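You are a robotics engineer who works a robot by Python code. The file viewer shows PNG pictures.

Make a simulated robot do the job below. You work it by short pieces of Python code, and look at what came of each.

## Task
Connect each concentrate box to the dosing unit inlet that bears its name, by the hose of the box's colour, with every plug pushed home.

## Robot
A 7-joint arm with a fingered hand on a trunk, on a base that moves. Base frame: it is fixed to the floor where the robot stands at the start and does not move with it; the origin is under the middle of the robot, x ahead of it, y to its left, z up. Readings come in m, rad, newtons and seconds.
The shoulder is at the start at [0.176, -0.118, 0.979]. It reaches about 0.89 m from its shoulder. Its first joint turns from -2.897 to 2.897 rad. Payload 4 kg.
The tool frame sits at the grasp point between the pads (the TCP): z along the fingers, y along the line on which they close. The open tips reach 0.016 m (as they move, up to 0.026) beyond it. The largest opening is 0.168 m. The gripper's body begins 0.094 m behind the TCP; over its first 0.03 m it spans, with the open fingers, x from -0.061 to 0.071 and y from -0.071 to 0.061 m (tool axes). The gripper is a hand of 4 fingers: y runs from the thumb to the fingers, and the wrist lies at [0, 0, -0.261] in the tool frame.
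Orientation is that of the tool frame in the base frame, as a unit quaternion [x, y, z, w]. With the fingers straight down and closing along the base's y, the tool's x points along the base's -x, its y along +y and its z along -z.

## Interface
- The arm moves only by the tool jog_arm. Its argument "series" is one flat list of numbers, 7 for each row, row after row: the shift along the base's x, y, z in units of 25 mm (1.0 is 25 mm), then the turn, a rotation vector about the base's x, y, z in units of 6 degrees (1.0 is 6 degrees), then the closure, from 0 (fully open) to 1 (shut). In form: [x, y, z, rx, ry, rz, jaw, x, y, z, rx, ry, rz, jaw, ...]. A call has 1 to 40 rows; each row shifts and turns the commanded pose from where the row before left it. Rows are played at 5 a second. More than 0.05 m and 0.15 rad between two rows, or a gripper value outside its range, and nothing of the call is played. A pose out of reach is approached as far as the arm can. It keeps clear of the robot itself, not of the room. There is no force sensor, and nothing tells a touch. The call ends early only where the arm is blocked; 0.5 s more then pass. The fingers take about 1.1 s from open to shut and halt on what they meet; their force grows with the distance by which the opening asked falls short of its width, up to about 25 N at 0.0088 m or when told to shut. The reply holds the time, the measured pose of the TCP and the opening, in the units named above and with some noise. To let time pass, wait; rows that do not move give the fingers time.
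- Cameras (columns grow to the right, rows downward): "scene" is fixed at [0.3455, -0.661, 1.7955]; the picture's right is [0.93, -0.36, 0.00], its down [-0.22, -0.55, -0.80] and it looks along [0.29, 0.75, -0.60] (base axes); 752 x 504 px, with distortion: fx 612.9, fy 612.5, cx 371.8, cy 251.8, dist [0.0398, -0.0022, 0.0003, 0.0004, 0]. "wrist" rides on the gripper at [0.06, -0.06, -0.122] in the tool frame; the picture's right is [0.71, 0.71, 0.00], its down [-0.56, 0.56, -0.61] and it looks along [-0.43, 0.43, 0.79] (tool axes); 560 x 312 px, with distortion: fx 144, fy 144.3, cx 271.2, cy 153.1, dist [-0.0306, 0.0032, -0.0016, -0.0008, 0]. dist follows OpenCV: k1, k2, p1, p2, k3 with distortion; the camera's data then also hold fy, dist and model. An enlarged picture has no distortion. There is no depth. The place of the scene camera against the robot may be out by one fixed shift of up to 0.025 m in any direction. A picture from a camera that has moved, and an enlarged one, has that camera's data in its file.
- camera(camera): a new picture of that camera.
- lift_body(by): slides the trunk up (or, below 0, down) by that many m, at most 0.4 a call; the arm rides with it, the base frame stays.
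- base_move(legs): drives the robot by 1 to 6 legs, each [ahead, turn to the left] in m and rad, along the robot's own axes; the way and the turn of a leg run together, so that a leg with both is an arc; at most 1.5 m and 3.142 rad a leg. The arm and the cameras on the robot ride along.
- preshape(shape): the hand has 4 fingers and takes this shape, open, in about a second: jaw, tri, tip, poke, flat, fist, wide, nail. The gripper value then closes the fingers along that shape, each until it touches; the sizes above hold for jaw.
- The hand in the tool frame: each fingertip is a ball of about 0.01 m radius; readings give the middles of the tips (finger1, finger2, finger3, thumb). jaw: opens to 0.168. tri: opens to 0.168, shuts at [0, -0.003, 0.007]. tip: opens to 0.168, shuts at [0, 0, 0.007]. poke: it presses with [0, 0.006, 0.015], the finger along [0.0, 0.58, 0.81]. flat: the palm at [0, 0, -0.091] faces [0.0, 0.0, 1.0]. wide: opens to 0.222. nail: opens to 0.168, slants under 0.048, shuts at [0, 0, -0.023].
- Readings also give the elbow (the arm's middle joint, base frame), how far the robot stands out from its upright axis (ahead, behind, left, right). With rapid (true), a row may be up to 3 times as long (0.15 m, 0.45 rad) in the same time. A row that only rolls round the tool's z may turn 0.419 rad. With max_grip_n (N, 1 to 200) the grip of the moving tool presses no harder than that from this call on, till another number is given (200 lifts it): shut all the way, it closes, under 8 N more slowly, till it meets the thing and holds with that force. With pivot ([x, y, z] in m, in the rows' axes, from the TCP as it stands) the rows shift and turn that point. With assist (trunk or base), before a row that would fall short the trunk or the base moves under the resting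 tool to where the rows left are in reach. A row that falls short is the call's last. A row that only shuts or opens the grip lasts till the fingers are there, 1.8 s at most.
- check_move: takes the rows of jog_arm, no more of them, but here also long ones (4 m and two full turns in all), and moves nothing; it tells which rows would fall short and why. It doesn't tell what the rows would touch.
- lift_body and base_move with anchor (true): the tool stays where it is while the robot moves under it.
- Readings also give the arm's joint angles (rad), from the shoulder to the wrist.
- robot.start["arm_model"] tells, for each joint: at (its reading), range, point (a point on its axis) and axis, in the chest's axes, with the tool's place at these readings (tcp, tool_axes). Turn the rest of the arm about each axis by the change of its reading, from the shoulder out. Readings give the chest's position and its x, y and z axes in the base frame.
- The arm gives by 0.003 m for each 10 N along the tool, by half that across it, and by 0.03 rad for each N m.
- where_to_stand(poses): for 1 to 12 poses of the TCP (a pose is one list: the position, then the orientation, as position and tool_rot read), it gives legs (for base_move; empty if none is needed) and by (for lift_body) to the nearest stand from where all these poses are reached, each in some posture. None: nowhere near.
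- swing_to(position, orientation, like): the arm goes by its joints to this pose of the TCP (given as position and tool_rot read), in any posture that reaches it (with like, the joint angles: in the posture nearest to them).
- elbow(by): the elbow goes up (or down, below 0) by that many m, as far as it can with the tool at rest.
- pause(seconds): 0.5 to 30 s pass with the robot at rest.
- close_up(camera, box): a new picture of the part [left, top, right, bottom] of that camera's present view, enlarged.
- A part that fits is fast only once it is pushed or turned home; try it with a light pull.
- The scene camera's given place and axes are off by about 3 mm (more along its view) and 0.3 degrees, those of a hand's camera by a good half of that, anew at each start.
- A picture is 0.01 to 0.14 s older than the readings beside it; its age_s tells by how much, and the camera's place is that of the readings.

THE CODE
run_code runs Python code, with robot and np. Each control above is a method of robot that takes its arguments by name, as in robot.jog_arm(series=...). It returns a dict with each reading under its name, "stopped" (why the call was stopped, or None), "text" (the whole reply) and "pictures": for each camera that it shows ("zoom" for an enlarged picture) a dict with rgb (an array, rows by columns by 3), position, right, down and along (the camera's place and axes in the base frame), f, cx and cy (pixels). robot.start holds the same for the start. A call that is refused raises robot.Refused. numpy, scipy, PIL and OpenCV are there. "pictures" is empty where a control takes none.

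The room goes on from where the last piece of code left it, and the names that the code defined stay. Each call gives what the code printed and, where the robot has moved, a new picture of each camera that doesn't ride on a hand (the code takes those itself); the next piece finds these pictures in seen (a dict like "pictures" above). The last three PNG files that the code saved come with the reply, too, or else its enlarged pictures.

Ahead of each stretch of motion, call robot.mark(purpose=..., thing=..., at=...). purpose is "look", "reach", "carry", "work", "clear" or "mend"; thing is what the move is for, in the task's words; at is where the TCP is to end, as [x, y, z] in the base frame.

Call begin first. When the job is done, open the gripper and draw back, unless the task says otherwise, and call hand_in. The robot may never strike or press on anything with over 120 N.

Request:
begin()

```text
The code runs in /workdir/runs/start0.
time_s: 0.0
position: [0.3683, 0.0461, 1.0976]
tool_rot: [0.0, 1.0, 0.0, 0.0]
finger_gap: 0.1681
shape: jaw
fingertips: [[0.0933, -0.0007, 0.0071], [-0.0004, 0.0925, 0.0068], [-0.0931, 0.0005, 0.007], [-0.0002, -0.0936, 0.0074]]
joint angles: [0.794, -1.316, -0.211, 1.782, -0.674, 1.571, -0.375]
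elbow: [0.1587, -0.1286, 1.3218]
trunk travel left (down, up): [-0.543, 0.047]
robot x, y, heading: [0.0014, 0.0001, -0.003]
stands out: [0.475, 0.255, 0.267, 0.267]
chest position: [-0.0005, -0.0002, 1.0588]
chest axes: [[1.0, 0.0, 0.0], [0.0, 1.0, 0.0], [0.0, 0.0, 1.0]]
at 0 s; pictures: scene
```

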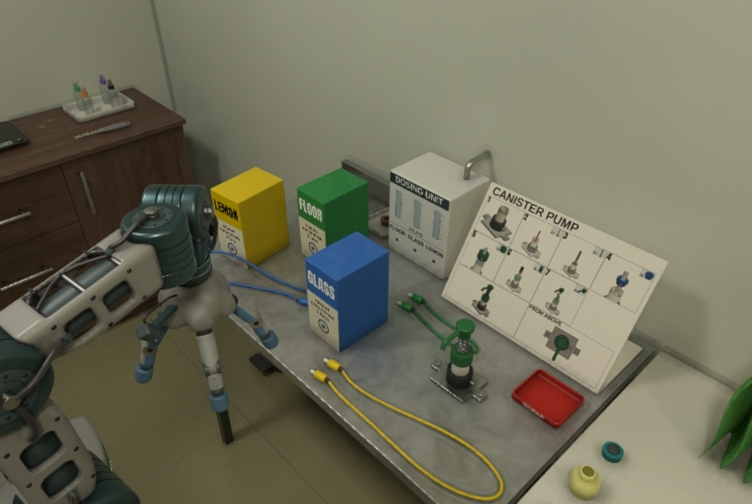

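```python
from PIL import Image
import json
print(robot.start.keys())
print(robot.start['arm_model'])
p=robot.start['pictures']['scene']
print({k:v for k,v in p.items() if k!='rgb'})
def save(pic,name,s=1):
    im=Image.fromarray(np.asarray(pic['rgb']).astype(np.uint8))
    if s!=1: im=im.resize((int(im.width*s),int(im.height*s)),Image.LANCZOS)
    im.save(name)
Z={}
for n,b in dict(a=[370,140,500,290],b=[190,160,400,360],c=[290,270,520,504]).items():
    r=robot.close_up(camera='scene',box=b)
    Z[n]=r['pictures']['zoom']
    print({k:v for k,v in Z[n].items() if k!='rgb'},Z[n]['rgb'].shape)
    save(Z[n],n+'.png')
```

```text
dict_keys(['stopped', 'text', 'time_s', 'position', 'tool_rot', 'finger_gap', 'shape', 'fingertips', 'joint angles', 'elbow', 'trunk travel left (down, up)', 'robot x, y, heading', 'stands out', 'chest position', 'chest axes', 'pictures', 'arm_model'])
{'at': [0.79395, -1.31668, -0.21206, 1.78268, -0.67352, 1.5708, -0.37455], 'range': [[-2.86234, 2.86234], [-2.35619, 2.35619], [-1.46608, 2.05949], [0.03491, 2.56563], [-1.46608, 1.46608], [-2.00713, 2.00713], [-3.00197, 3.00197]], 'point': [[0.06, 0.0, -0.1597], [0.1764, -0.1184, -0.0797], [0.1764, -0.1184, 0.0001], [0.159, -0.1284, 0.264], [0.3423, -0.0228, 0.3], [0.3697, 0.0469, 0.3], [0.3697, 0.0469, 0.23]], 'axis': [[0.0, 0.0, -1.0], [0.0, 0.0, -1.0], [-0.4992, 0.8665, 0.0], [-0.4992, 0.8665, 0.0], [0.0001, 0.0001, -1.0], [-0.9306, 0.3659, -0.0001], [0.0001, 0.0, -1.0]], 'slides': [False, False, False, False, False, False, False], 'tcp': [0.3697, 0.0469, 0.0392], 'tool_axes': [[-1.0, 0.0002, -0.0001], [0.0002, 1.0, 0.0], [0.0001, 0.0, -1.0]]}
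{'position': array([ 0.3455, -0.661 ,  1.7955]), 'right': array([ 0.9313, -0.3641,  0.    ]), 'down': array([-0.2168, -0.5544, -0.8035]), 'along': array([ 0.2926,  0.7484, -0.5953]), 'f': 612.9, 'cx': 371.8, 'cy': 251.8, 'fy': 612.5, 'dist': array([ 0.0398, -0.0022,  0.0003,  0.0004,  0.    ]), 'model': 'radial', 'age_s': 0.073}
{'position': array([ 0.3455, -0.661 ,  1.7955]), 'right': array([ 0.9313, -0.3641,  0.    ]), 'down': array([-0.2168, -0.5544, -0.8035]), 'along': array([ 0.2926,  0.7484, -0.5953]), 'f': 2057.3, 'cx': 164.3, 'cy': 375.1, 'age_s': 0.073} (503, 752, 3)
{'position': array([ 0.3455, -0.661 ,  1.7955]), 'right': array([ 0.9313, -0.3641,  0.    ]), 'down': array([-0.2168, -0.5544, -0.8035]), 'along': array([ 0.2926,  0.7484, -0.5953]), 'f': 1544.0, 'cx': 568.8, 'cy': 231.0, 'age_s': 0.073} (503, 752, 3)
{'position': array([ 0.3455, -0.661 ,  1.7955]), 'right': array([ 0.9313, -0.3641,  0.    ]), 'down': array([-0.2168, -0.5544, -0.8035]), 'along': array([ 0.2926,  0.7484, -0.5953]), 'f': 1327.7, 'cx': 304.4, 'cy': -39.5, 'age_s': 0.073} (503, 752, 3)
at 0 s; pictures: a.png, b.png, c.png
```

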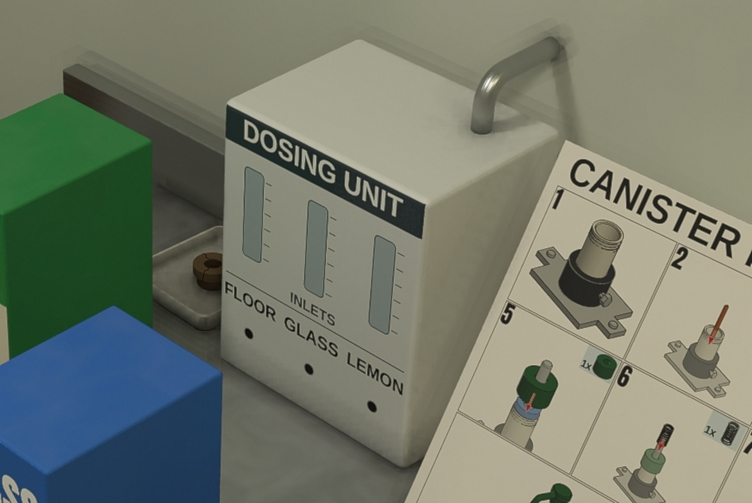

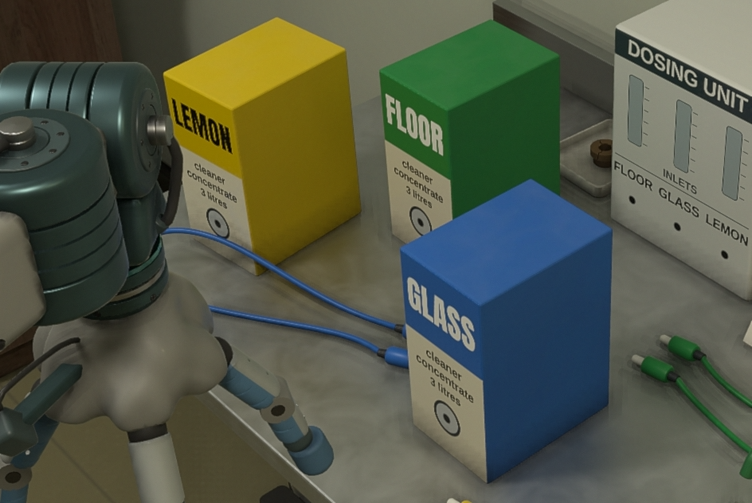

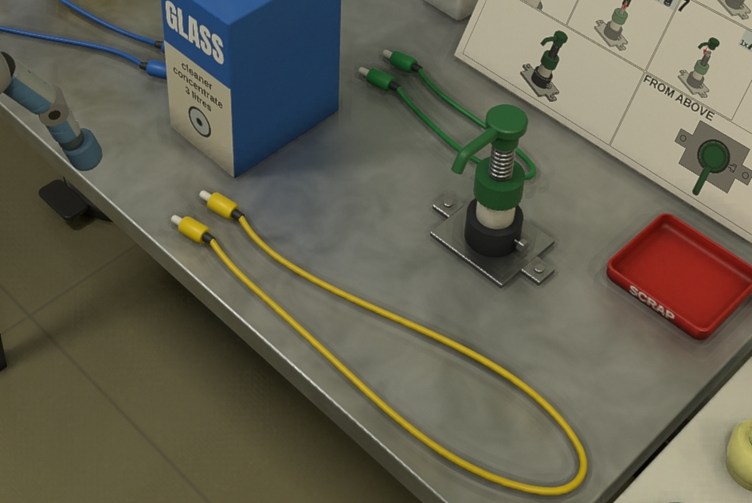

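```python
r=robot.camera(camera='wrist')
W0=r['pictures']['wrist']
print({k:v for k,v in W0.items() if k!='rgb'})
save(W0,'w0.png',2)
S0=robot.start['pictures']['scene']
save(S0,'s0.png',2)
r=robot.close_up(camera='scene',box=[295,340,365,395]); Z['yp']=r['pictures']['zoom']; save(Z['yp'],'yp.png')
print({k:v for k,v in Z['yp'].items() if k!='rgb'})
```

```text
{'position': array([ 0.3095, -0.0132,  1.2203]), 'right': array([-7.073e-01,  7.069e-01, -6.000e-04]), 'down': array([0.5569, 0.5576, 0.6156]), 'along': array([ 0.4355,  0.4351, -0.7881]), 'f': 144.0, 'cx': 271.2, 'cy': 153.1, 'fy': 144.3, 'dist': array([-0.0306,  0.0032, -0.0016, -0.0008,  0.    ]), 'model': 'radial', 'age_s': 0.031}
{'position': array([ 0.3455, -0.661 ,  1.7955]), 'right': array([ 0.9313, -0.3641,  0.    ]), 'down': array([-0.2168, -0.5544, -0.8035]), 'along': array([ 0.2926,  0.7484, -0.5953]), 'f': 5629.9, 'cx': 759.1, 'cy': -809.9, 'age_s': 0.073}
at 0 s; pictures: w0.png, s0.png, yp.png
```

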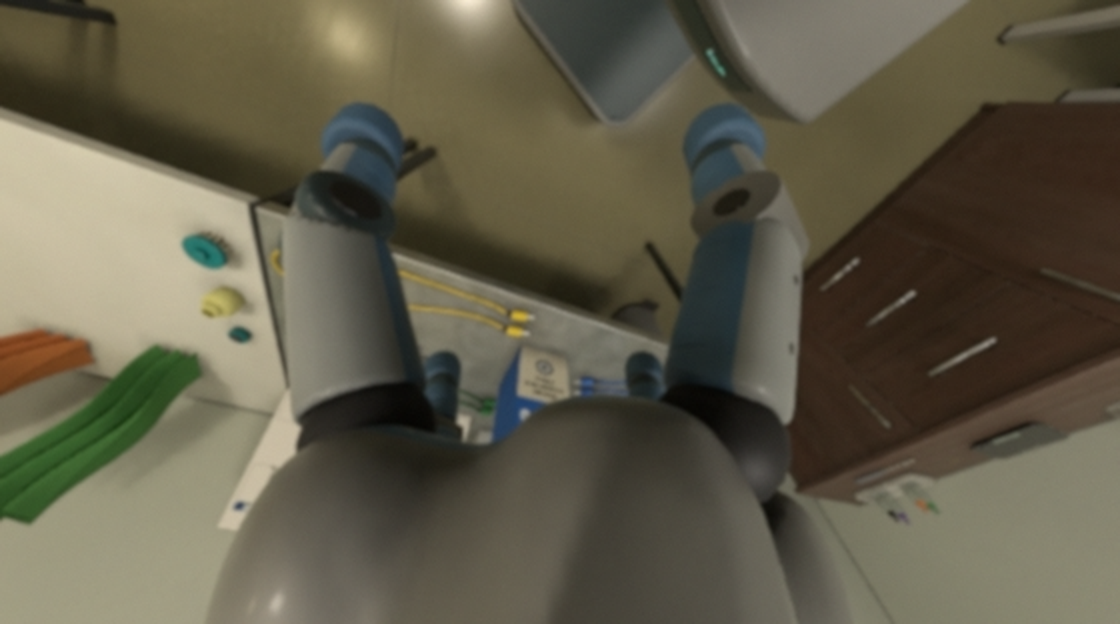

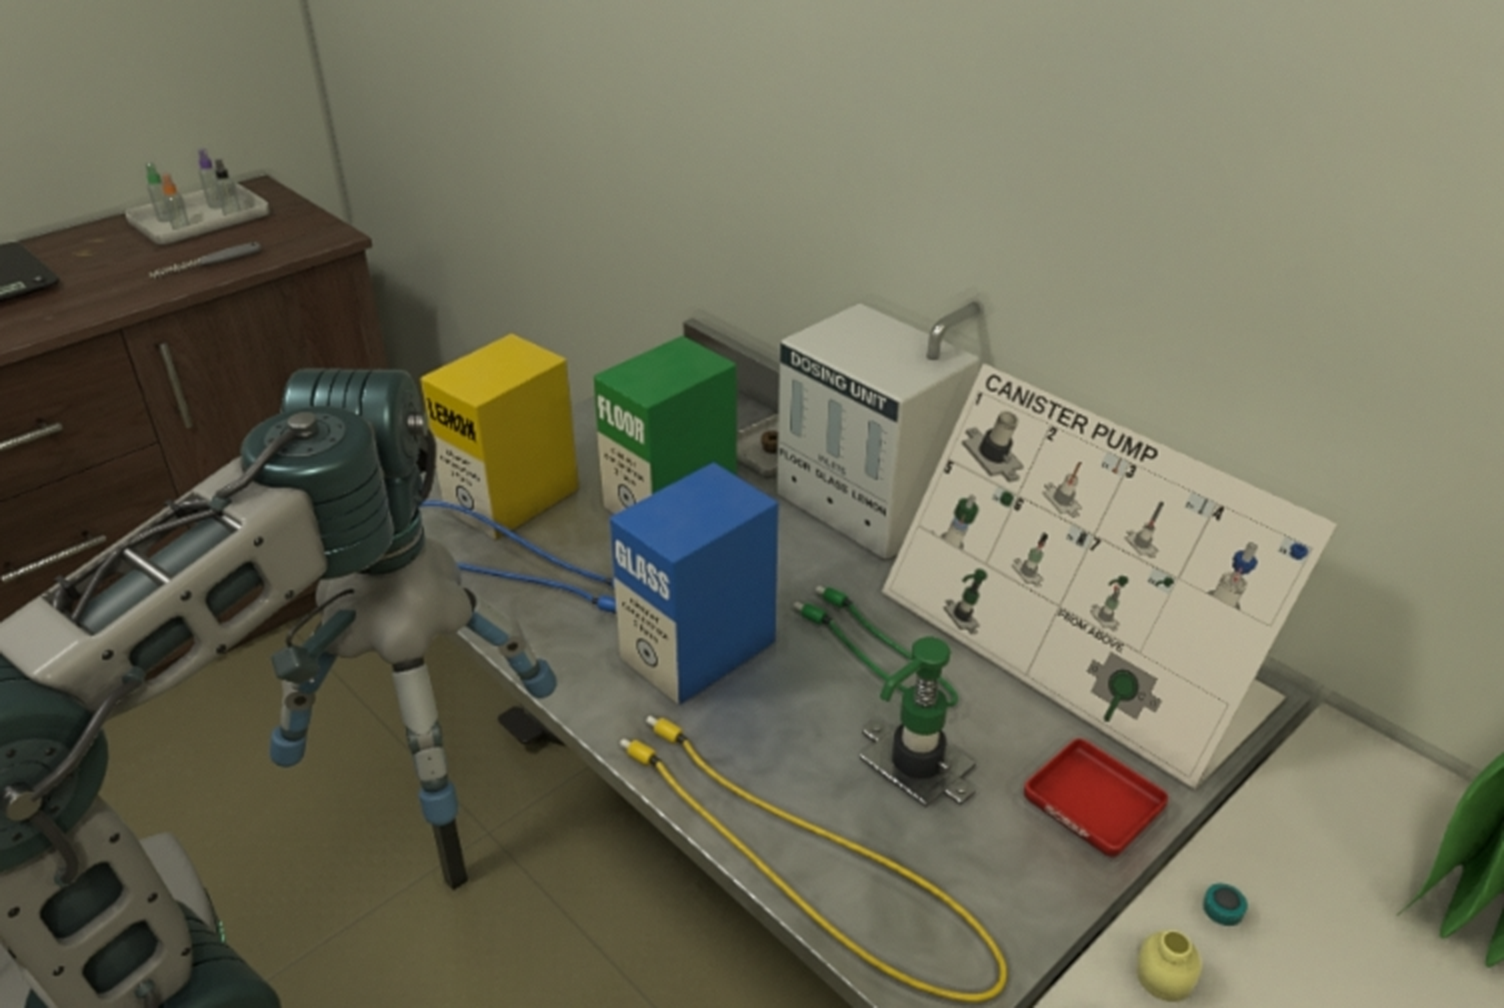

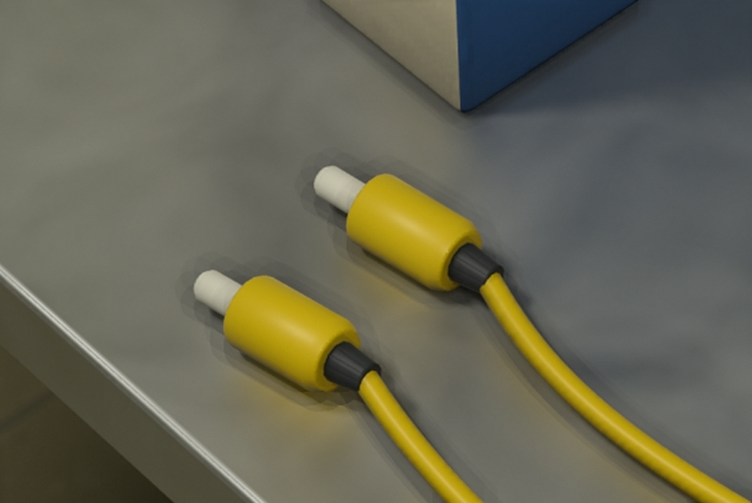

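```python
def zoom(cam,box,name=None):
    r=robot.close_up(camera=cam,box=[int(round(v)) for v in box]); z=r['pictures']['zoom']
    if name: Z[name]=z; save(z,name+'.png')
    return z
def info(z): print({k:(np.round(v,4).tolist() if isinstance(v,np.ndarray) else v) for k,v in z.items() if k!='rgb'}, z['rgb'].shape)
info(zoom('wrist',[225,145,325,215],'w0a'))
info(zoom('wrist',[180,110,360,230],'w0b'))
info(zoom('scene',[110,290,290,425],'fing'))
```

```text
{'position': [0.3095, -0.0132, 1.2203], 'right': [-0.7073, 0.7069, -0.0006], 'down': [0.5569, 0.5576, 0.6156], 'along': [0.4355, 0.4351, -0.7881], 'f': 635.6, 'cx': 262.5, 'cy': 35.5, 'age_s': 0.031} (312, 560, 3)
{'position': [0.3095, -0.0132, 1.2203], 'right': [-0.7073, 0.7069, -0.0006], 'down': [0.5569, 0.5576, 0.6156], 'along': [0.4355, 0.4351, -0.7881], 'f': 367.6, 'cx': 282.7, 'cy': 111.0, 'age_s': 0.031} (312, 560, 3)
{'position': [0.3455, -0.661, 1.7955], 'right': [0.9313, -0.3641, 0.0], 'down': [-0.2168, -0.5544, -0.8035], 'along': [0.2926, 0.7484, -0.5953], 'f': 2289.9, 'cx': 1013.9, 'cy': -141.7, 'age_s': 0.073} (503, 752, 3)
at 0 s; pictures: w0a.png, w0b.png, fing.png
```

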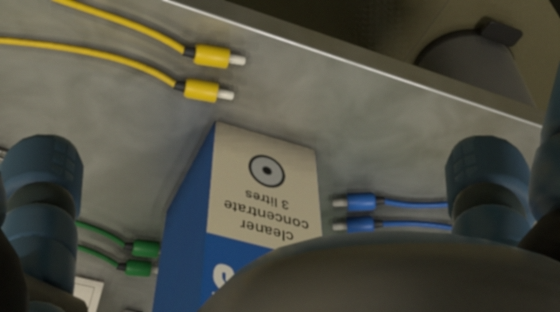

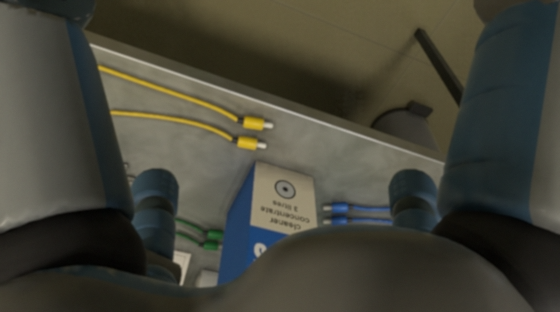

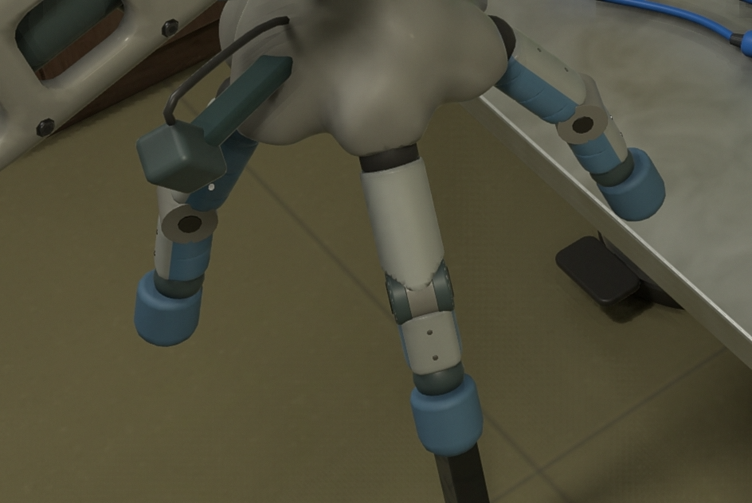

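```python
import cv2
from scipy.spatial.transform import Rotation as Rot
def ray(p,u,v,off=None):
    f=p['f']; fy=p.get('fy',f)
    if 'dist' in p:
        K=np.array([[f,0,p['cx']],[0,fy,p['cy']],[0,0,1.]])
        x,y=cv2.undistortPoints(np.array([[[u,v]]],float),K,np.array(p['dist'],float))[0,0]
    else: x,y=(u-p['cx'])/f,(v-p['cy'])/fy
    d=np.array(p['right'])*x+np.array(p['down'])*y+np.array(p['along'])
    o=np.array(p['position'],float)
    if off is not None: o=o+off
    return o,d/np.linalg.norm(d)
def proj(p,X,off=None):
    o=np.array(p['position'],float)
    if off is not None: o=o+off
    d=np.array(X,float)-o
    c=np.array([d@p['right'],d@p['down'],d@p['along']])
    x,y=c[0]/c[2],c[1]/c[2]
    if 'dist' in p:
        k1,k2,p1,p2,k3=p['dist']; r2=x*x+y*y; s=1+k1*r2+k2*r2*r2+k3*r2**3
        x,y=x*s+2*p1*x*y+p2*(r2+2*x*x), y*s+p1*(r2+2*y*y)+2*p2*x*y
    return np.array([p['cx']+p['f']*x,p['cy']+p.get('fy',p['f'])*y])
def tri(rays):
    A=np.zeros((3,3));b=np.zeros(3)
    for o,d in rays:
        M=np.eye(3)-np.outer(d,d);A+=M;b+=M@o
    X=np.linalg.solve(A,b)
    return X,[float(np.linalg.norm(np.cross(X-o,d))) for o,d in rays]
def onplane(r,ax,val):
    o,d=r; return o+d*(val-o[ax])/d[ax]
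np.set_printoptions(precision=4,suppress=True)
for n,(a,b,zz) in dict(y1=((245,61),(200,287),'yp'),y2=((234,95),(320,180),'yp'),corner=((216,122),(464,111),'yp'),sock=((267,171),(447,418),'b'),
    gtip=((158,271),(385,54),'c')).items():
    print(n,tri([ray(Z['w0a'],*a),ray(Z[zz],*b)]))
P=np.array(robot.start['position']);R=Rot.from_quat(robot.start['tool_rot']).as_matrix()
for t in robot.start['fingertips']:
    X=P+R@np.array(t); print(X,proj(Z['fing'],X), proj(Z['w0a'],X), proj(W0,X)*2)
print(proj(Z['fing'],W0['position']))
```

```text
y1 (array([0.5485, 0.2057, 0.8351]), [0.0021451207723413414, 0.002145120772341329])
y2 (array([0.5834, 0.2268, 0.834 ]), [0.000877767102475465, 0.0008777671024753175])
corner (array([0.6239, 0.2429, 0.8261]), [0.0008740058301143364, 0.0008740058301140209])
sock (array([0.6026, 0.2856, 0.8707]), [0.0010033268675936808, 0.0010033268675937932])
gtip (array([0.8393, 0.3548, 0.8301]), [0.0013455765148066914, 0.0013455765148067116])
[0.275  0.0454 1.0905] [216.9961 327.5802] [ 633.9601 -338.9953] [707.4238 139.0028]
[0.3687 0.1386 1.0908] [411.5945 121.7637] [477.2625 159.7162] [639.1171 362.2066]
[0.4614 0.0466 1.0906] [665.2128 205.2801] [ 49.6772 160.0587] [446.378 362.426]
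[ 0.3685 -0.0475  1.0902] [491.7844 431.1969] [-107.1798 -336.7537] [377.509  139.6588]
[258.5668 169.073 ]
at 0 s; pictures: none, as the robot has not moved
```

```python
for n,b in dict(f1=[120,350,170,395],f2=[195,380,245,425],f3=[240,315,290,360]).items():
    z=zoom('scene',b,n); info(z)
```

```text
{'position': [0.3455, -0.661, 1.7955], 'right': [0.9313, -0.3641, 0.0], 'down': [-0.2168, -0.5544, -0.8035], 'along': [0.2926, 0.7484, -0.5953], 'f': 6869.8, 'cx': 2901.2, 'cy': -1092.9, 'age_s': 0.073} (503, 752, 3)
{'position': [0.3455, -0.661, 1.7955], 'right': [0.9313, -0.3641, 0.0], 'down': [-0.2168, -0.5544, -0.8035], 'along': [0.2926, 0.7484, -0.5953], 'f': 6882.1, 'cx': 2072.6, 'cy': -1433.4, 'age_s': 0.073} (503, 752, 3)
{'position': [0.3455, -0.661, 1.7955], 'right': [0.9313, -0.3641, 0.0], 'down': [-0.2168, -0.5544, -0.8035], 'along': [0.2926, 0.7484, -0.5953], 'f': 6869.8, 'cx': 1570.6, 'cy': -707.4, 'age_s': 0.073} (503, 752, 3)
at 0 s; pictures: f1.png, f2.png, f3.png
```

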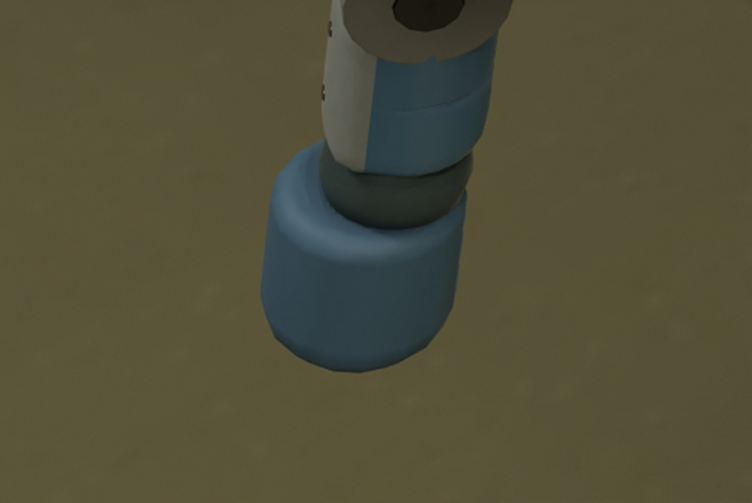

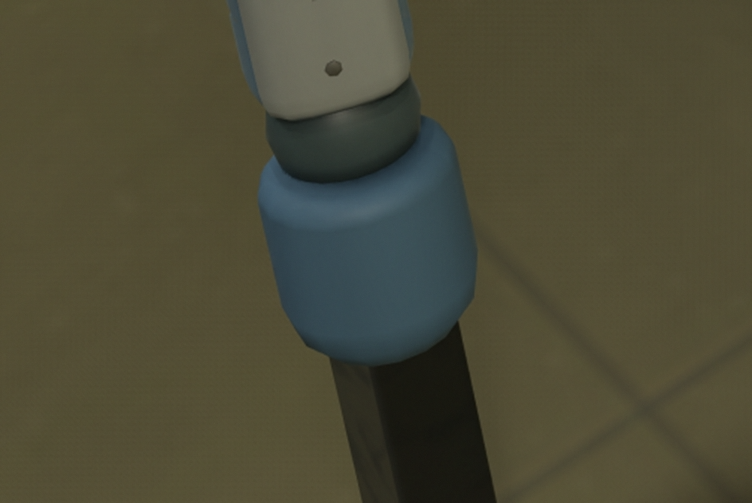

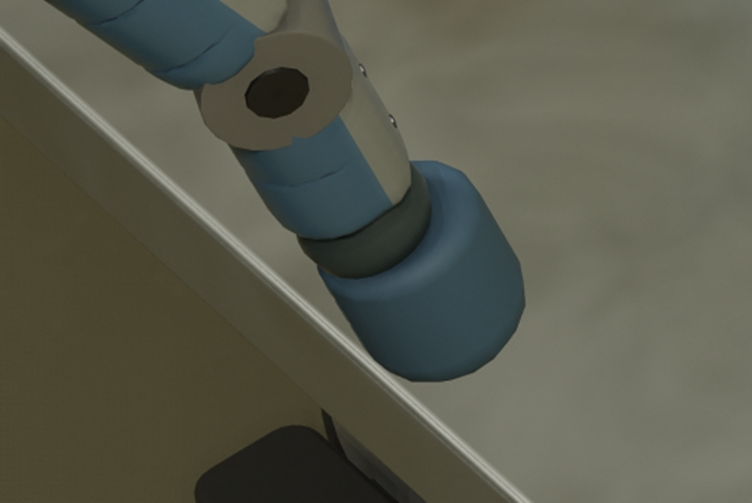

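```python
from scipy.optimize import least_squares
P0=np.array([0.369,0.0465,1.098]);R0=np.diag([-1,1,-1.])
obs=[('f1',(363,260),np.array([1,0,0])),('f2',(369,245),np.array([0,-1,0])),('f3',(424,275),np.array([-1,0,0]))]
pairs=dict(y1=((245,61),(200,287),'yp'),y2=((234,95),(320,180),'yp'),corner=((216,122),(464,111),'yp'),sock=((267,171),(447,418),'b'))
for rad,zc in [(0.094,0.007),(0.097,0.003),(0.094,0.003),(0.097,0.007)]:
    def res(x):
        out=[]
        for n,uv,d in obs:
            X=P0+R0@(d*rad+np.array([0,0,zc]))
            out+=list((proj(Z[n],X,x)-uv)/Z[n]['f']*0.95*1000)
        return out
    s=least_squares(res,np.zeros(3)); print(rad,zc,s.x,np.round(s.fun,2))
    for n,(a,b,zz) in pairs.items(): print('   ',n,tri([ray(Z['w0a'],*a),ray(Z[zz],*b,off=s.x)]))
```

```text
0.094 0.007 [ 0.0153  0.005  -0.0203] [-0.28  0.06  0.2  -0.42  0.07  0.4 ]
    y1 (array([0.567 , 0.2225, 0.8035]), [0.0035383869840724083, 0.003538386984072346])
    y2 (array([0.6021, 0.2427, 0.8049]), [0.0030964114622374947, 0.003096411462237427])
    corner (array([0.6424, 0.2571, 0.7997]), [0.0036604125636063465, 0.0036604125636062164])
    sock (array([0.6214, 0.3028, 0.8441]), [0.0031978833614829364, 0.0031978833614829125])
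0.097 0.003 [ 0.0151 -0.0174  0.0055] [-0.28  0.06  0.2  -0.42  0.07  0.4 ]
    y1 (array([0.5728, 0.2281, 0.7963]), [0.0020665561993574153, 0.0020665561993573165])
    y2 (array([0.6093, 0.2494, 0.7969]), [0.0014346190218585823, 0.0014346190218586226])
    corner (array([0.6512, 0.2649, 0.7907]), [0.0019043492477426194, 0.0019043492477426242])
    sock (array([0.6297, 0.3122, 0.8362]), [0.0011599826608317038, 0.0011599826608317666])
0.094 0.003 [ 0.0153  0.005  -0.0163] [-0.28  0.06  0.2  -0.42  0.07  0.4 ]
    y1 (array([0.5665, 0.2223, 0.806 ]), [0.002254323737614869, 0.0022543237376149716])
    y2 (array([0.6018, 0.2428, 0.807 ]), [0.0017509663143089546, 0.0017509663143089624])
    corner (array([0.6424, 0.2575, 0.8014]), [0.0022791189930706076, 0.0022791189930706367])
    sock (array([0.6216, 0.3037, 0.8453]), [0.0017421414037633548, 0.0017421414037633004])
0.097 0.007 [ 0.0151 -0.0174  0.0015] [-0.28  0.06  0.2  -0.42  0.07  0.4 ]
    y1 (array([0.5733, 0.2283, 0.7937]), [0.0033506194457482348, 0.003350619445748217])
    y2 (array([0.6096, 0.2493, 0.7948]), [0.0027800641695203583, 0.0027800641695201913])
    corner (array([0.6513, 0.2644, 0.7891]), [0.00328564281791693, 0.003285642817916795])
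    sock (array([0.6295, 0.3114, 0.835 ]), [0.0026157246178601067, 0.0026157246178601513])
at 0 s; pictures: none, as the robot has not moved
```

```python
for n,b in dict(du=[380,215,455,285],gp=[385,280,490,360],bl=[205,235,325,320]).items():
    z=zoom('scene',b,n); info(z)
```

```text
{'position': [0.3455, -0.661, 1.7955], 'right': [0.9313, -0.3641, 0.0], 'down': [-0.2168, -0.5544, -0.8035], 'along': [0.2926, 0.7484, -0.5953], 'f': 4410.2, 'cx': 47.2, 'cy': 264.5, 'age_s': 0.073} (503, 752, 3)
{'position': [0.3455, -0.661, 1.7955], 'right': [0.9313, -0.3641, 0.0], 'down': [-0.2168, -0.5544, -0.8035], 'along': [0.2926, 0.7484, -0.5953], 'f': 3860.0, 'cx': -37.1, 'cy': -177.5, 'age_s': 0.073} (503, 752, 3)
{'position': [0.3455, -0.661, 1.7955], 'right': [0.9313, -0.3641, 0.0], 'down': [-0.2168, -0.5544, -0.8035], 'along': [0.2926, 0.7484, -0.5953], 'f': 3628.2, 'cx': 1006.7, 'cy': 99.6, 'age_s': 0.073} (503, 752, 3)
at 0 s; pictures: du.png, gp.png, bl.png
```

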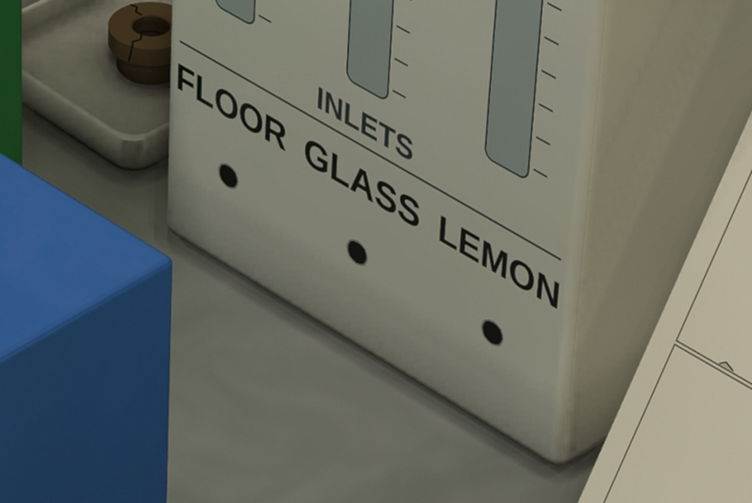

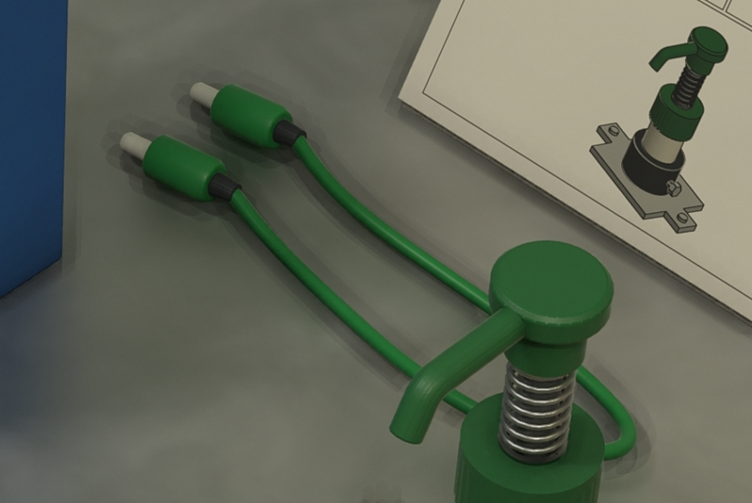

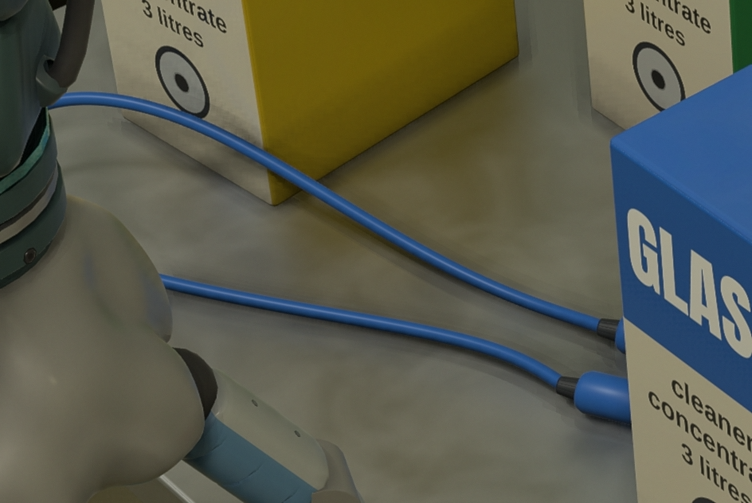

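```python
for n,b in dict(by=[200,160,300,275],bg=[285,160,385,270],bb=[295,225,400,355]).items():
    z=zoom('scene',b,n); info(z)
```

```text
{'position': [0.3455, -0.661, 1.7955], 'right': [0.9313, -0.3641, 0.0], 'down': [-0.2168, -0.5544, -0.8035], 'along': [0.2926, 0.7484, -0.5953], 'f': 2684.0, 'cx': 908.0, 'cy': 401.7, 'age_s': 0.073} (503, 752, 3)
{'position': [0.3455, -0.661, 1.7955], 'right': [0.9313, -0.3641, 0.0], 'down': [-0.2168, -0.5544, -0.8035], 'along': [0.2926, 0.7484, -0.5953], 'f': 2806.8, 'cx': 544.3, 'cy': 420.0, 'age_s': 0.073} (503, 752, 3)
{'position': [0.3455, -0.661, 1.7955], 'right': [0.9313, -0.3641, 0.0], 'down': [-0.2168, -0.5544, -0.8035], 'along': [0.2926, 0.7484, -0.5953], 'f': 2374.3, 'cx': 470.0, 'cy': 103.8, 'age_s': 0.073} (503, 752, 3)
at 0 s; pictures: by.png, bg.png, bb.png
```

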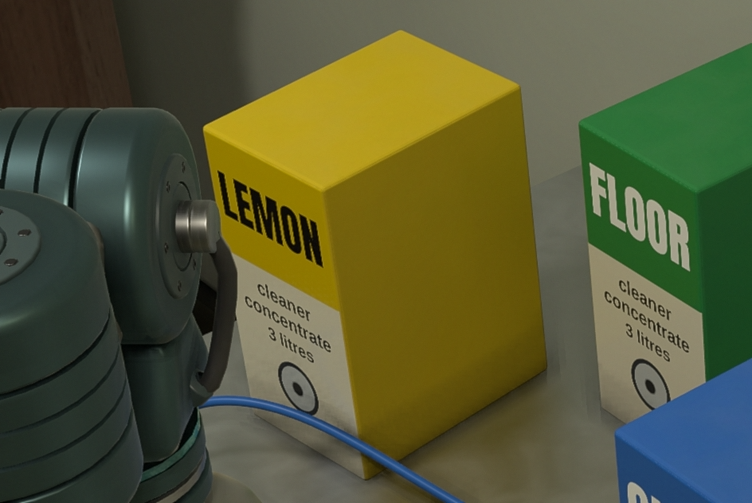

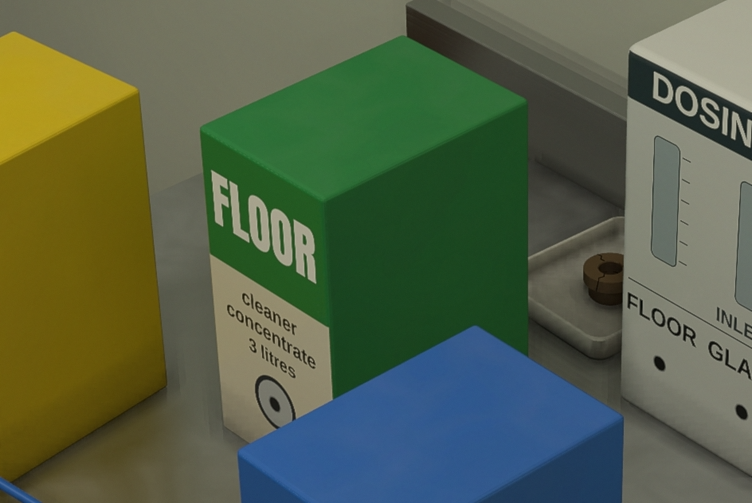

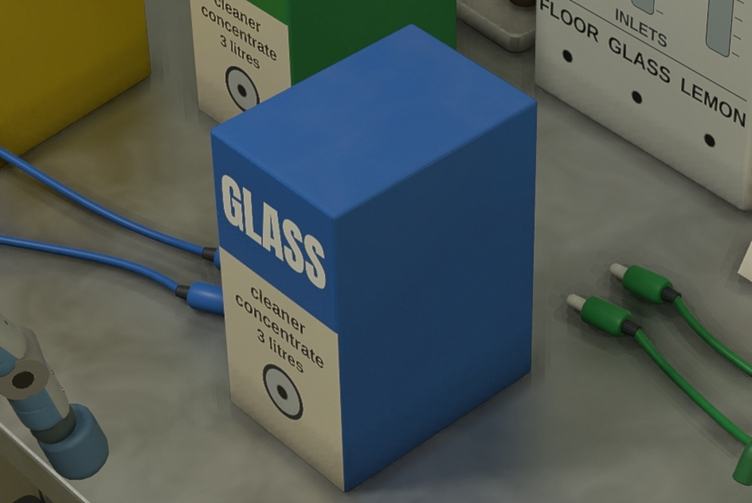

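```python
OFF=np.array([0.015,-0.008,-0.003]); ZT=0.795
def sr(n,u,v): return ray(Z[n],u,v,off=OFF)
def tab(n,u,v,h=0): return onplane(sr(n,u,v),2,ZT+h)
def above(n,u,v,X):
    o,d=sr(n,u,v); t=np.dot(X[:2]-o[:2],d[:2])/np.dot(d[:2],d[:2]); return o+t*d
def onface(r,A,B):
    nrm=np.cross(B-A,[0,0,1.]); o,d=r; return o+d*np.dot(A-o,nrm)/np.dot(d,nrm)
bb0=[tab('bb',231,401),tab('bb',345,492),tab('bb',531,371)]
print('blue bottom',bb0); H=above('bb',336,219,bb0[1])[2]-ZT; print('H',H)
bbT=[tab('bb',*uv,H) for uv in [(211,130),(336,219),(537,102),(412,24)]]; print('blue top',np.array(bbT))
print('blue socket',onface(sr('bb',283,392),bbT[0],bbT[1]))
by0=[tab('by',366,479),tab('by',547,371)]; print('yellow bottom',by0, above('by',324,191,by0[0])[2]-ZT)
byT=[tab('by',*uv,H) for uv in [(203,127),(324,191),(521,85),(401,30)]]; print('yellow top',np.array(byT))
print('yellow socket',onface(sr('by',298,388),byT[0],byT[1]))
bgT=[tab('bg',*uv,H) for uv in [(200,129),(326,201),(528,100),(404,35)]]; print('green top',np.array(bgT), tab('bg',224,427))
print('green socket',onface(sr('bg',275,403),bgT[0],bgT[1]))
du0=[tab('du',168,229),tab('du',560,466)]; print('du bottom',du0)
Hd=above('a',425,203,du0[1])[2]-ZT; print(Hd)
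duT=[tab('a',*uv,Hd) for uv in [(226,101),(425,203),(558,131),(358,39)]]; print(np.array(duT))
for uv in [(228,175),(357,252),(492,332)]: print('inlet',onface(sr('du',*uv),du0[0],du0[1]))
print('yp1',tab('yp',203,287,.011),tab('yp',240,307,.011),tab('yp',338,360,.011),tab('yp',372,380,.011))
print('yp2',tab('yp',323,181,.011),tab('yp',364,204,.011),tab('yp',460,260,.011),tab('yp',493,278,.011))
print('gp1',tab('gp',126,141,.011),tab('gp',154,155,.011),tab('gp',215,183,.011),tab('gp',236,194,.011))
print('gp2',tab('gp',196,91,.011),tab('gp',222,104,.011),tab('gp',281,130,.011),tab('gp',301,139,.011))
print('bp',tab('bl',560,384,.011),tab('bl',600,326,.011))
for uv in [(333,203),(348,203),(376,202),(383,202),(333,227),(347,225),(374,224),(382,224)]: print('bw',onplane(ray(Z['w0a'],*uv),2,ZT+.011))
print('sign',tab('c',455,55),tab('c',752,238)); print('pump',tab('c',431,234),tab('c',500,284),tab('c',554,243))
print('edge',tab('c',0,105),tab('c',445,500))
```

```text
blue bottom [array([0.6066, 0.3568, 0.795 ]), array([0.6462, 0.2602, 0.795 ]), array([0.7854, 0.3153, 0.795 ])]
H 0.20365007999704599
blue top [[0.6083 0.3585 0.9987]
 [0.6478 0.2597 0.9987]
 [0.7864 0.3169 0.9987]
 [0.7476 0.4149 0.9987]]
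blue socket [0.6271 0.3116 0.8353]
yellow bottom [array([0.519, 0.631, 0.795]), array([0.6495, 0.6988, 0.795 ])] 0.20337947342172713
yellow top [[0.4691 0.7248 0.9987]
 [0.5201 0.6304 0.9987]
 [0.6522 0.7051 0.9987]
 [0.6011 0.7972 0.9987]]
yellow socket [0.4932 0.6801 0.8362]
green top [[0.6719 0.6498 0.9987]
 [0.7139 0.5532 0.9987]
 [0.8521 0.6135 0.9987]
 [0.8118 0.71   0.9987]] [0.6708 0.6479 0.795 ]
green socket [0.6916 0.6044 0.8368]
du bottom [array([0.9023, 0.5895, 0.795 ]), array([0.9776, 0.4054, 0.795 ])]
0.23908863854667872
[[0.9033 0.5913 1.0341]
 [0.9763 0.4062 1.0341]
 [1.1137 0.4604 1.0341]
 [1.0399 0.6462 1.0341]]
inlet [0.914  0.5609 0.8363]
inlet [0.9391 0.4996 0.8358]
inlet [0.964  0.4385 0.8355]
yp1 [0.5683 0.2184 0.806 ] [0.5745 0.2094 0.806 ] [0.5907 0.1857 0.806 ] [0.5961 0.1771 0.806 ]
yp2 [0.6046 0.2402 0.806 ] [0.6114 0.2297 0.806 ] [0.6268 0.2046 0.806 ] [0.6322 0.1965 0.806 ]
gp1 [0.8288 0.3558 0.806 ] [0.8356 0.3444 0.806 ] [0.8508 0.3212 0.806 ] [0.8557 0.3126 0.806 ]
gp2 [0.8661 0.373  0.806 ] [0.8724 0.3622 0.806 ] [0.8873 0.3398 0.806 ] [0.8923 0.3322 0.806 ]
bp [0.6017 0.4546 0.806 ] [0.6275 0.4844 0.806 ]
bw [0.643  0.4239 0.806 ]
bw [0.6319 0.435  0.806 ]
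bw [0.6102 0.4543 0.806 ]
bw [0.6051 0.4594 0.806 ]
bw [0.6703 0.4553 0.806 ]
bw [0.6572 0.4632 0.806 ]
bw [0.6355 0.4824 0.806 ]
bw [0.6294 0.4885 0.806 ]
sign [0.9457 0.3517 0.795 ] [ 1.094  -0.0028  0.795 ]
pump [0.802 0.117 0.795] [0.8358 0.0367 0.795 ] [0.9093 0.0626 0.795 ]
edge [0.4416 0.4582 0.795 ] [ 0.6885 -0.1446  0.795 ]
at 0 s; pictures: none, as the robot has not moved
```

```python
for n,b in dict(hand=[130,250,290,420],wr=[100,170,260,320],arm=[0,170,300,504]).items():
    z=zoom('scene',b,n); info(z)
def draw(z,pts=(),lines=(),name='d.png',off=None,s=1):
    im=np.ascontiguousarray(np.asarray(z['rgb']).astype(np.uint8))
    if s!=1: im=cv2.resize(im,None,fx=s,fy=s,interpolation=cv2.INTER_CUBIC)
    for L,c in lines:
        q=np.array([(proj(z,X,off)+0.5)*s-0.5 for X in L])
        cv2.polylines(im,[np.round(q*16).astype(np.int32)],False,c,1,cv2.LINE_AA,4)
    for X,c in pts:
        q=(proj(z,X,off)+0.5)*s-0.5
        cv2.drawMarker(im,(int(round(q[0])),int(round(q[1]))),c,cv2.MARKER_CROSS,9,1)
    Image.fromarray(im).save(name)
def circ(c,ax,r,n=48):
    ax=np.array(ax,float);ax/=np.linalg.norm(ax)
    a=np.cross(ax,[0,0,1.]) if abs(ax[2])<.9 else np.cross(ax,[1.,0,0]); a/=np.linalg.norm(a);b=np.cross(ax,a)
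    return [np.array(c)+r*(np.cos(t)*a+np.sin(t)*b) for t in np.linspace(0,2*np.pi,n)]
T=lambda v:P0+R0@np.array(v)
draw(Z['hand'],pts=[(T([0,0,z]),(255,0,0)) for z in (0,-.05,-.094,-.12,-.145,-.17,-.19)],lines=[(circ(T([0,0,-.094]),[0,0,1],.057),(255,255,0)),(circ(T([0,0,-.12]),[0,0,1],.045),(0,255,0))],name='hand.png',off=OFF)
draw(Z['wr'],pts=[(T([0,0,z]),(255,0,0)) for z in (-.12,-.145,-.17,-.19,-.22,-.261)],lines=[(circ(T([0,0,-.16]),[0,0,1],.03),(255,255,0)),(circ(T([0,0,-.20]),[0,0,1],.04),(0,255,0)),(circ(T([0,0,-.261]),[-0.9306, 0.3659,0],.04),(255,0,255))],name='wr.png',off=OFF)
```

```text
{'position': [0.3455, -0.661, 1.7955], 'right': [0.9313, -0.3641, 0.0], 'down': [-0.2168, -0.5544, -0.8035], 'along': [0.2926, 0.7484, -0.5953], 'f': 1820.1, 'cx': 854.0, 'cy': 5.3, 'age_s': 0.073} (503, 752, 3)
{'position': [0.3455, -0.661, 1.7955], 'right': [0.9313, -0.3641, 0.0], 'down': [-0.2168, -0.5544, -0.8035], 'along': [0.2926, 0.7484, -0.5953], 'f': 2059.5, 'cx': 1016.9, 'cy': 274.4, 'age_s': 0.073} (503, 752, 3)
{'position': [0.3455, -0.661, 1.7955], 'right': [0.9313, -0.3641, 0.0], 'down': [-0.2168, -0.5544, -0.8035], 'along': [0.2926, 0.7484, -0.5953], 'f': 928.6, 'cx': 570.4, 'cy': 123.8, 'age_s': 0.073} (503, 752, 3)
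at 0 s; pictures: arm.png, hand.png, wr.png
```

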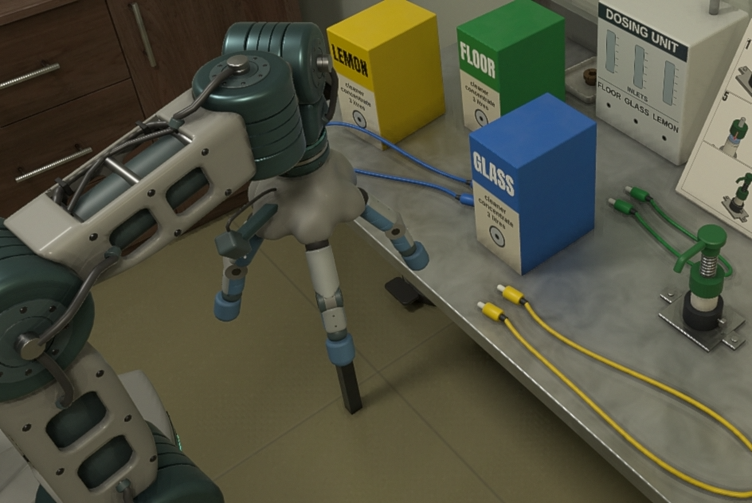

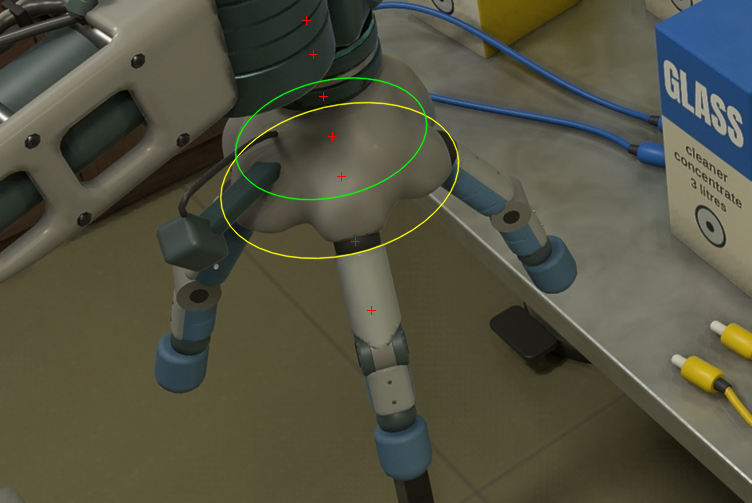

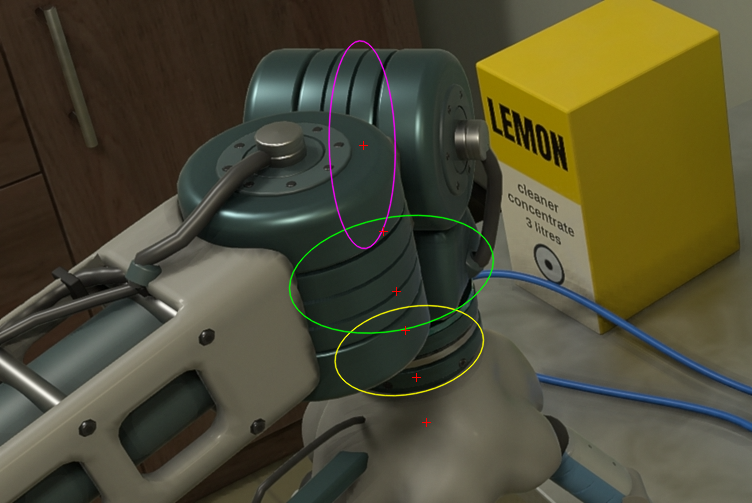

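```python
TH=np.radians(22.2)
def tf(X):
    X=np.array(X,float); c,s=np.cos(TH),np.sin(TH); return np.array([c*X[0]+s*X[1],-s*X[0]+c*X[1],*X[2:]])
def ft(X):
    X=np.array(X,float); c,s=np.cos(TH),np.sin(TH); return np.array([c*X[0]-s*X[1],s*X[0]+c*X[1],*X[2:]])
print('leg',tf(onplane(ray(S0,227,443,OFF),2,0)),'pedal',tf(onplane(ray(S0,262,364,OFF),2,0.03)))
for uv in [(435,152),(415,145),(650,245),(680,295),(635,320),(520,10),(610,122),(700,55)]:
    print(uv,tf(onplane(ray(W0,uv[0]/2,uv[1]/2),2,0.0 if uv[1]>130 else 0.25)))
yh=[(211,241),(240,280),(290,328),(340,372),(400,424),(470,470),(530,490),(570,488),(584,460),(562,417),(500,372),(420,330),(340,293),(280,258),(243,217)]
Y=np.array([tf(tab('c',*uv,.003)) for uv in yh]); print(Y[:,:2].round(3).tolist(), np.linalg.norm(np.diff(Y,axis=0),axis=1).sum())
gh=[(236,194),(290,270),(400,360),(470,410),(560,450),(615,452),(630,432),(585,380),(490,310),(380,235),(330,190),(301,139)]
G=np.array([tf(tab('gp',*uv,.003)) for uv in gh]); print(G[:,:2].round(3).tolist(), np.linalg.norm(np.diff(G,axis=0),axis=1).sum())
info(zoom('scene',[305,352,345,385],'yp2'))
info(zoom('wrist',[150,0,370,190],'floor'))
```

```text
leg [0.6247 0.5398 0.    ] pedal [0.9104 0.7328 0.03  ]
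(435, 152) [ 0.6325 -0.4273  0.    ]
(415, 145) [ 0.6372 -0.502   0.    ]
(650, 245) [0.6362 0.5605 0.    ]
(680, 295) [0.8115 0.878  0.    ]
(635, 320) [1.0495 0.7566 0.    ]
(520, 10) [ 0.1692 -0.2349  0.25  ]
(610, 122) [0.287  0.0839 0.25  ]
(700, 55) [0.0639 0.2222 0.25  ]
[[0.622, -0.054], [0.61, -0.11], [0.607, -0.183], [0.606, -0.249], [0.606, -0.322], [0.617, -0.391], [0.638, -0.437], [0.664, -0.459], [0.693, -0.451], [0.712, -0.413], [0.709, -0.347], [0.691, -0.267], [0.668, -0.186], [0.656, -0.116], [0.665, -0.052]] 0.8636287708000894
[[0.917, -0.028], [0.901, -0.071], [0.895, -0.131], [0.894, -0.165], [0.902, -0.2], [0.915, -0.214], [0.927, -0.211], [0.936, -0.184], [0.939, -0.136], [0.94, -0.081], [0.945, -0.051], [0.959, -0.024]] 0.40028668965499775
{'position': [0.3455, -0.661, 1.7955], 'right': [0.9313, -0.3641, 0.0], 'down': [-0.2168, -0.5544, -0.8035], 'along': [0.2926, 0.7484, -0.5953], 'f': 9387.7, 'cx': 1091.3, 'cy': -1533.7, 'age_s': 0.073} (503, 752, 3)
{'position': [0.3095, -0.0132, 1.2203], 'right': [-0.7073, 0.7069, -0.0006], 'down': [0.5569, 0.5576, 0.6156], 'along': [0.4355, 0.4351, -0.7881], 'f': 227.8, 'cx': 298.3, 'cy': 251.8, 'age_s': 0.031} (312, 560, 3)
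at 0 s; pictures: yp2.png, floor.png
```

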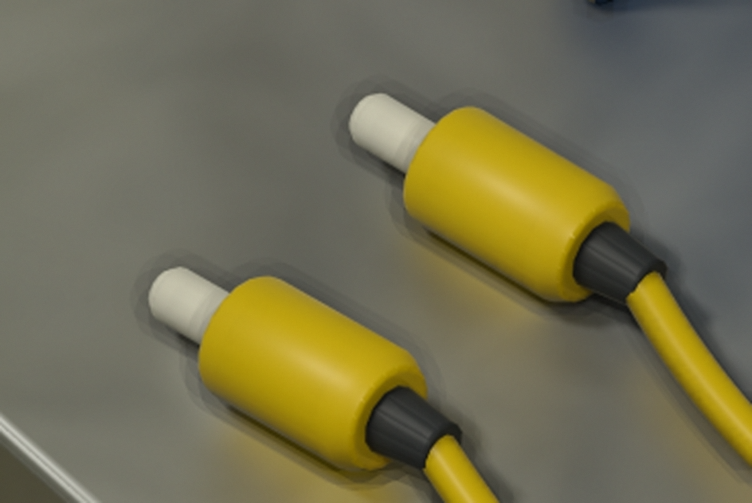

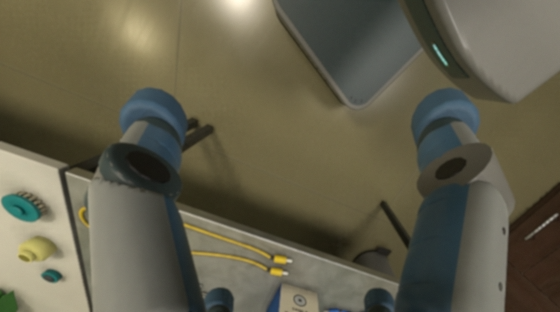

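```python
from scipy.spatial import ConvexHull
from scipy.ndimage import map_coordinates, gaussian_filter
def projN(p,X,off=None):
    o=np.array(p['position'],float)+(0 if off is None else off)
    d=np.asarray(X,float)-o
    c=np.stack([d@p['right'],d@p['down'],d@p['along']],-1)
    x,y=c[...,0]/c[...,2],c[...,1]/c[...,2]
    if 'dist' in p:
        k1,k2,p1,p2,k3=p['dist']; r2=x*x+y*y; s=1+k1*r2+k2*r2*r2+k3*r2**3
        x,y=x*s+2*p1*x*y+p2*(r2+2*x*x), y*s+p1*(r2+2*y*y)+2*p2*x*y
    return np.stack([p['cx']+p['f']*x,p['cy']+p.get('fy',p['f'])*y],-1)
DIM=dict(Rb=.0105,Lb=.031,rb=.003,Rp=.0045,Lp=.014,rp=.0012)
def axis(yaw,pitch): return np.array([np.cos(yaw)*np.cos(pitch),np.sin(yaw)*np.cos(pitch),np.sin(pitch)])
def rings(F,a,prof,n=48):
    e1=np.cross([0,0,1.],a) if abs(a[2])<.9 else np.cross([1.,0,0],a); e1/=np.linalg.norm(e1); e2=np.cross(a,e1)
    t=np.linspace(0,2*np.pi,n,endpoint=False); C=np.cos(t)[:,None]*e1+np.sin(t)[:,None]*e2
    return np.concatenate([F+a*s+r*C for s,r in prof])
def profs(D):
    q=np.linspace(0,np.pi/2,5)
    bar=[(-D['rb']+D['rb']*np.sin(t),D['Rb']-D['rb']+D['rb']*np.cos(t)) for t in q]+[(-D['Lb']+D['rb']-D['rb']*np.sin(t),D['Rb']-D['rb']+D['rb']*np.cos(t)) for t in q]
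    pin=[(0,D['Rp'])]+[(D['Lp']-D['rp']+D['rp']*np.sin(t),D['Rp']-D['rp']+D['rp']*np.cos(t)) for t in q]
    return bar,pin
def hull(p,F,a,prof,off=None):
    q=projN(p,rings(F,a,prof),off); h=ConvexHull(q); return q[h.vertices],h.equations
def sdist(eq,pts): return (pts@eq[:,:2].T+eq[:,2]).max(1)
def score(img,kind):
    f=gaussian_filter(np.asarray(img,float),(0.7,0.7,0)); r,g,b=f[...,0],f[...,1],f[...,2]; s=r+g+b+30
    if kind=='y': return ((r+g)/2-b)/s*3
    if kind=='g': return (g-(r+b)/2)/s*3
    if kind=='b': return (b-r)/s*3
    if kind=='w': return np.minimum(np.minimum(r,g),b)/100
def edgepts(p,V,sc,rng,step=4,thr=0.0):
    Vc=np.vstack([V,V[:1]]); d=np.r_[0,np.cumsum(np.linalg.norm(np.diff(Vc,axis=0),axis=1))]
    out=[]; cen=V.mean(0)
    for s in np.arange(0,d[-1],step):
        at=lambda s:np.array([np.interp(s%d[-1],d,Vc[:,0]),np.interp(s%d[-1],d,Vc[:,1])])
        x=at(s); t=at(s+2)-at(s-2); n=np.array([t[1],-t[0]]); n/=np.linalg.norm(n)
        if n@(x-cen)<0:n=-n
        k=np.arange(-rng,rng+.01,.25); Q=x+k[:,None]*n
        if Q.min()<1 or Q[:,0].max()>sc.shape[1]-2 or Q[:,1].max()>sc.shape[0]-2: continue
        v=map_coordinates(sc,[Q[:,1],Q[:,0]],order=1); g=-np.gradient(gaussian_filter(v,2),k); i=g.argmax()
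        if 0<i<len(k)-1 and g[i]>thr: out.append(Q[i])
    return np.array(out).reshape(-1,2)
def showplug(p,plugs,name,off=None,s=1,pts=None,D=None):
    im=np.ascontiguousarray(np.asarray(p['rgb']).astype(np.uint8))
    if s!=1: im=cv2.resize(im,None,fx=s,fy=s,interpolation=cv2.INTER_CUBIC)
    for F,a in plugs:
        for pr in profs(D or DIM):
            V,_=hull(p,F,a,pr,off); cv2.polylines(im,[np.round(((V+.5)*s-.5)*16).astype(np.int32)],True,(255,0,0),1,cv2.LINE_AA,4)
    if pts is not None:
        for q in pts: cv2.circle(im,tuple(np.round((q+.5)*s-.5).astype(int).tolist()),1,(0,255,255),-1)
    Image.fromarray(im).save(name)
p=Z['yp2']; sy=score(p['rgb'],'y'); sw=score(p['rgb'],'w')
x=np.array([*tab('yp2',225,322,.011)[:2],np.radians(123),*tab('yp2',432,153,.011)[:2],np.radians(122),.0105,.031,.003,.0045,.014])
def unp(x):
    D=dict(DIM);D.update(Rb=x[6],Lb=x[7],rb=x[8],Rp=x[9],Lp=x[10])
    return [(np.array([x[3*i],x[3*i+1],ZT+x[6]]),axis(x[3*i+2],0)) for i in (0,1)],D
for rng in (16,8,5,4):
    pl,D=unp(x); E=[]
    for i,(F,a) in enumerate(pl):
        bar,pin=profs(D); Vb,eb=hull(p,F,a,bar,OFF); Vp,ep=hull(p,F,a,pin,OFF)
        E.append((i,0,edgepts(p,Vb,sy,rng,thr=.05)))
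        e=edgepts(p,Vp,sw,rng,thr=.03); E.append((i,1,e[sdist(eb,e)>4]))
    def res(x):
        pl,D=unp(x); pr=profs(D)
        return np.concatenate([sdist(hull(p,*pl[i],pr[k],OFF)[1],e) for i,k,e in E])
    x=least_squares(res,x,loss='cauchy',f_scale=1,x_scale=[.001,.001,.05]*2+[.001]*5).x
print(x, np.degrees(x[[2,5]]))
pl,D=unp(x); showplug(p,pl,'fit.png',OFF,2,np.concatenate([e for _,_,e in E]),D)
```

```text
[0.576  0.2109 2.1513 0.6127 0.2309 2.1179 0.0089 0.0285 0.0021 0.004
 0.0129] [123.2593 121.3467]
at 0 s; pictures: fit.png
```

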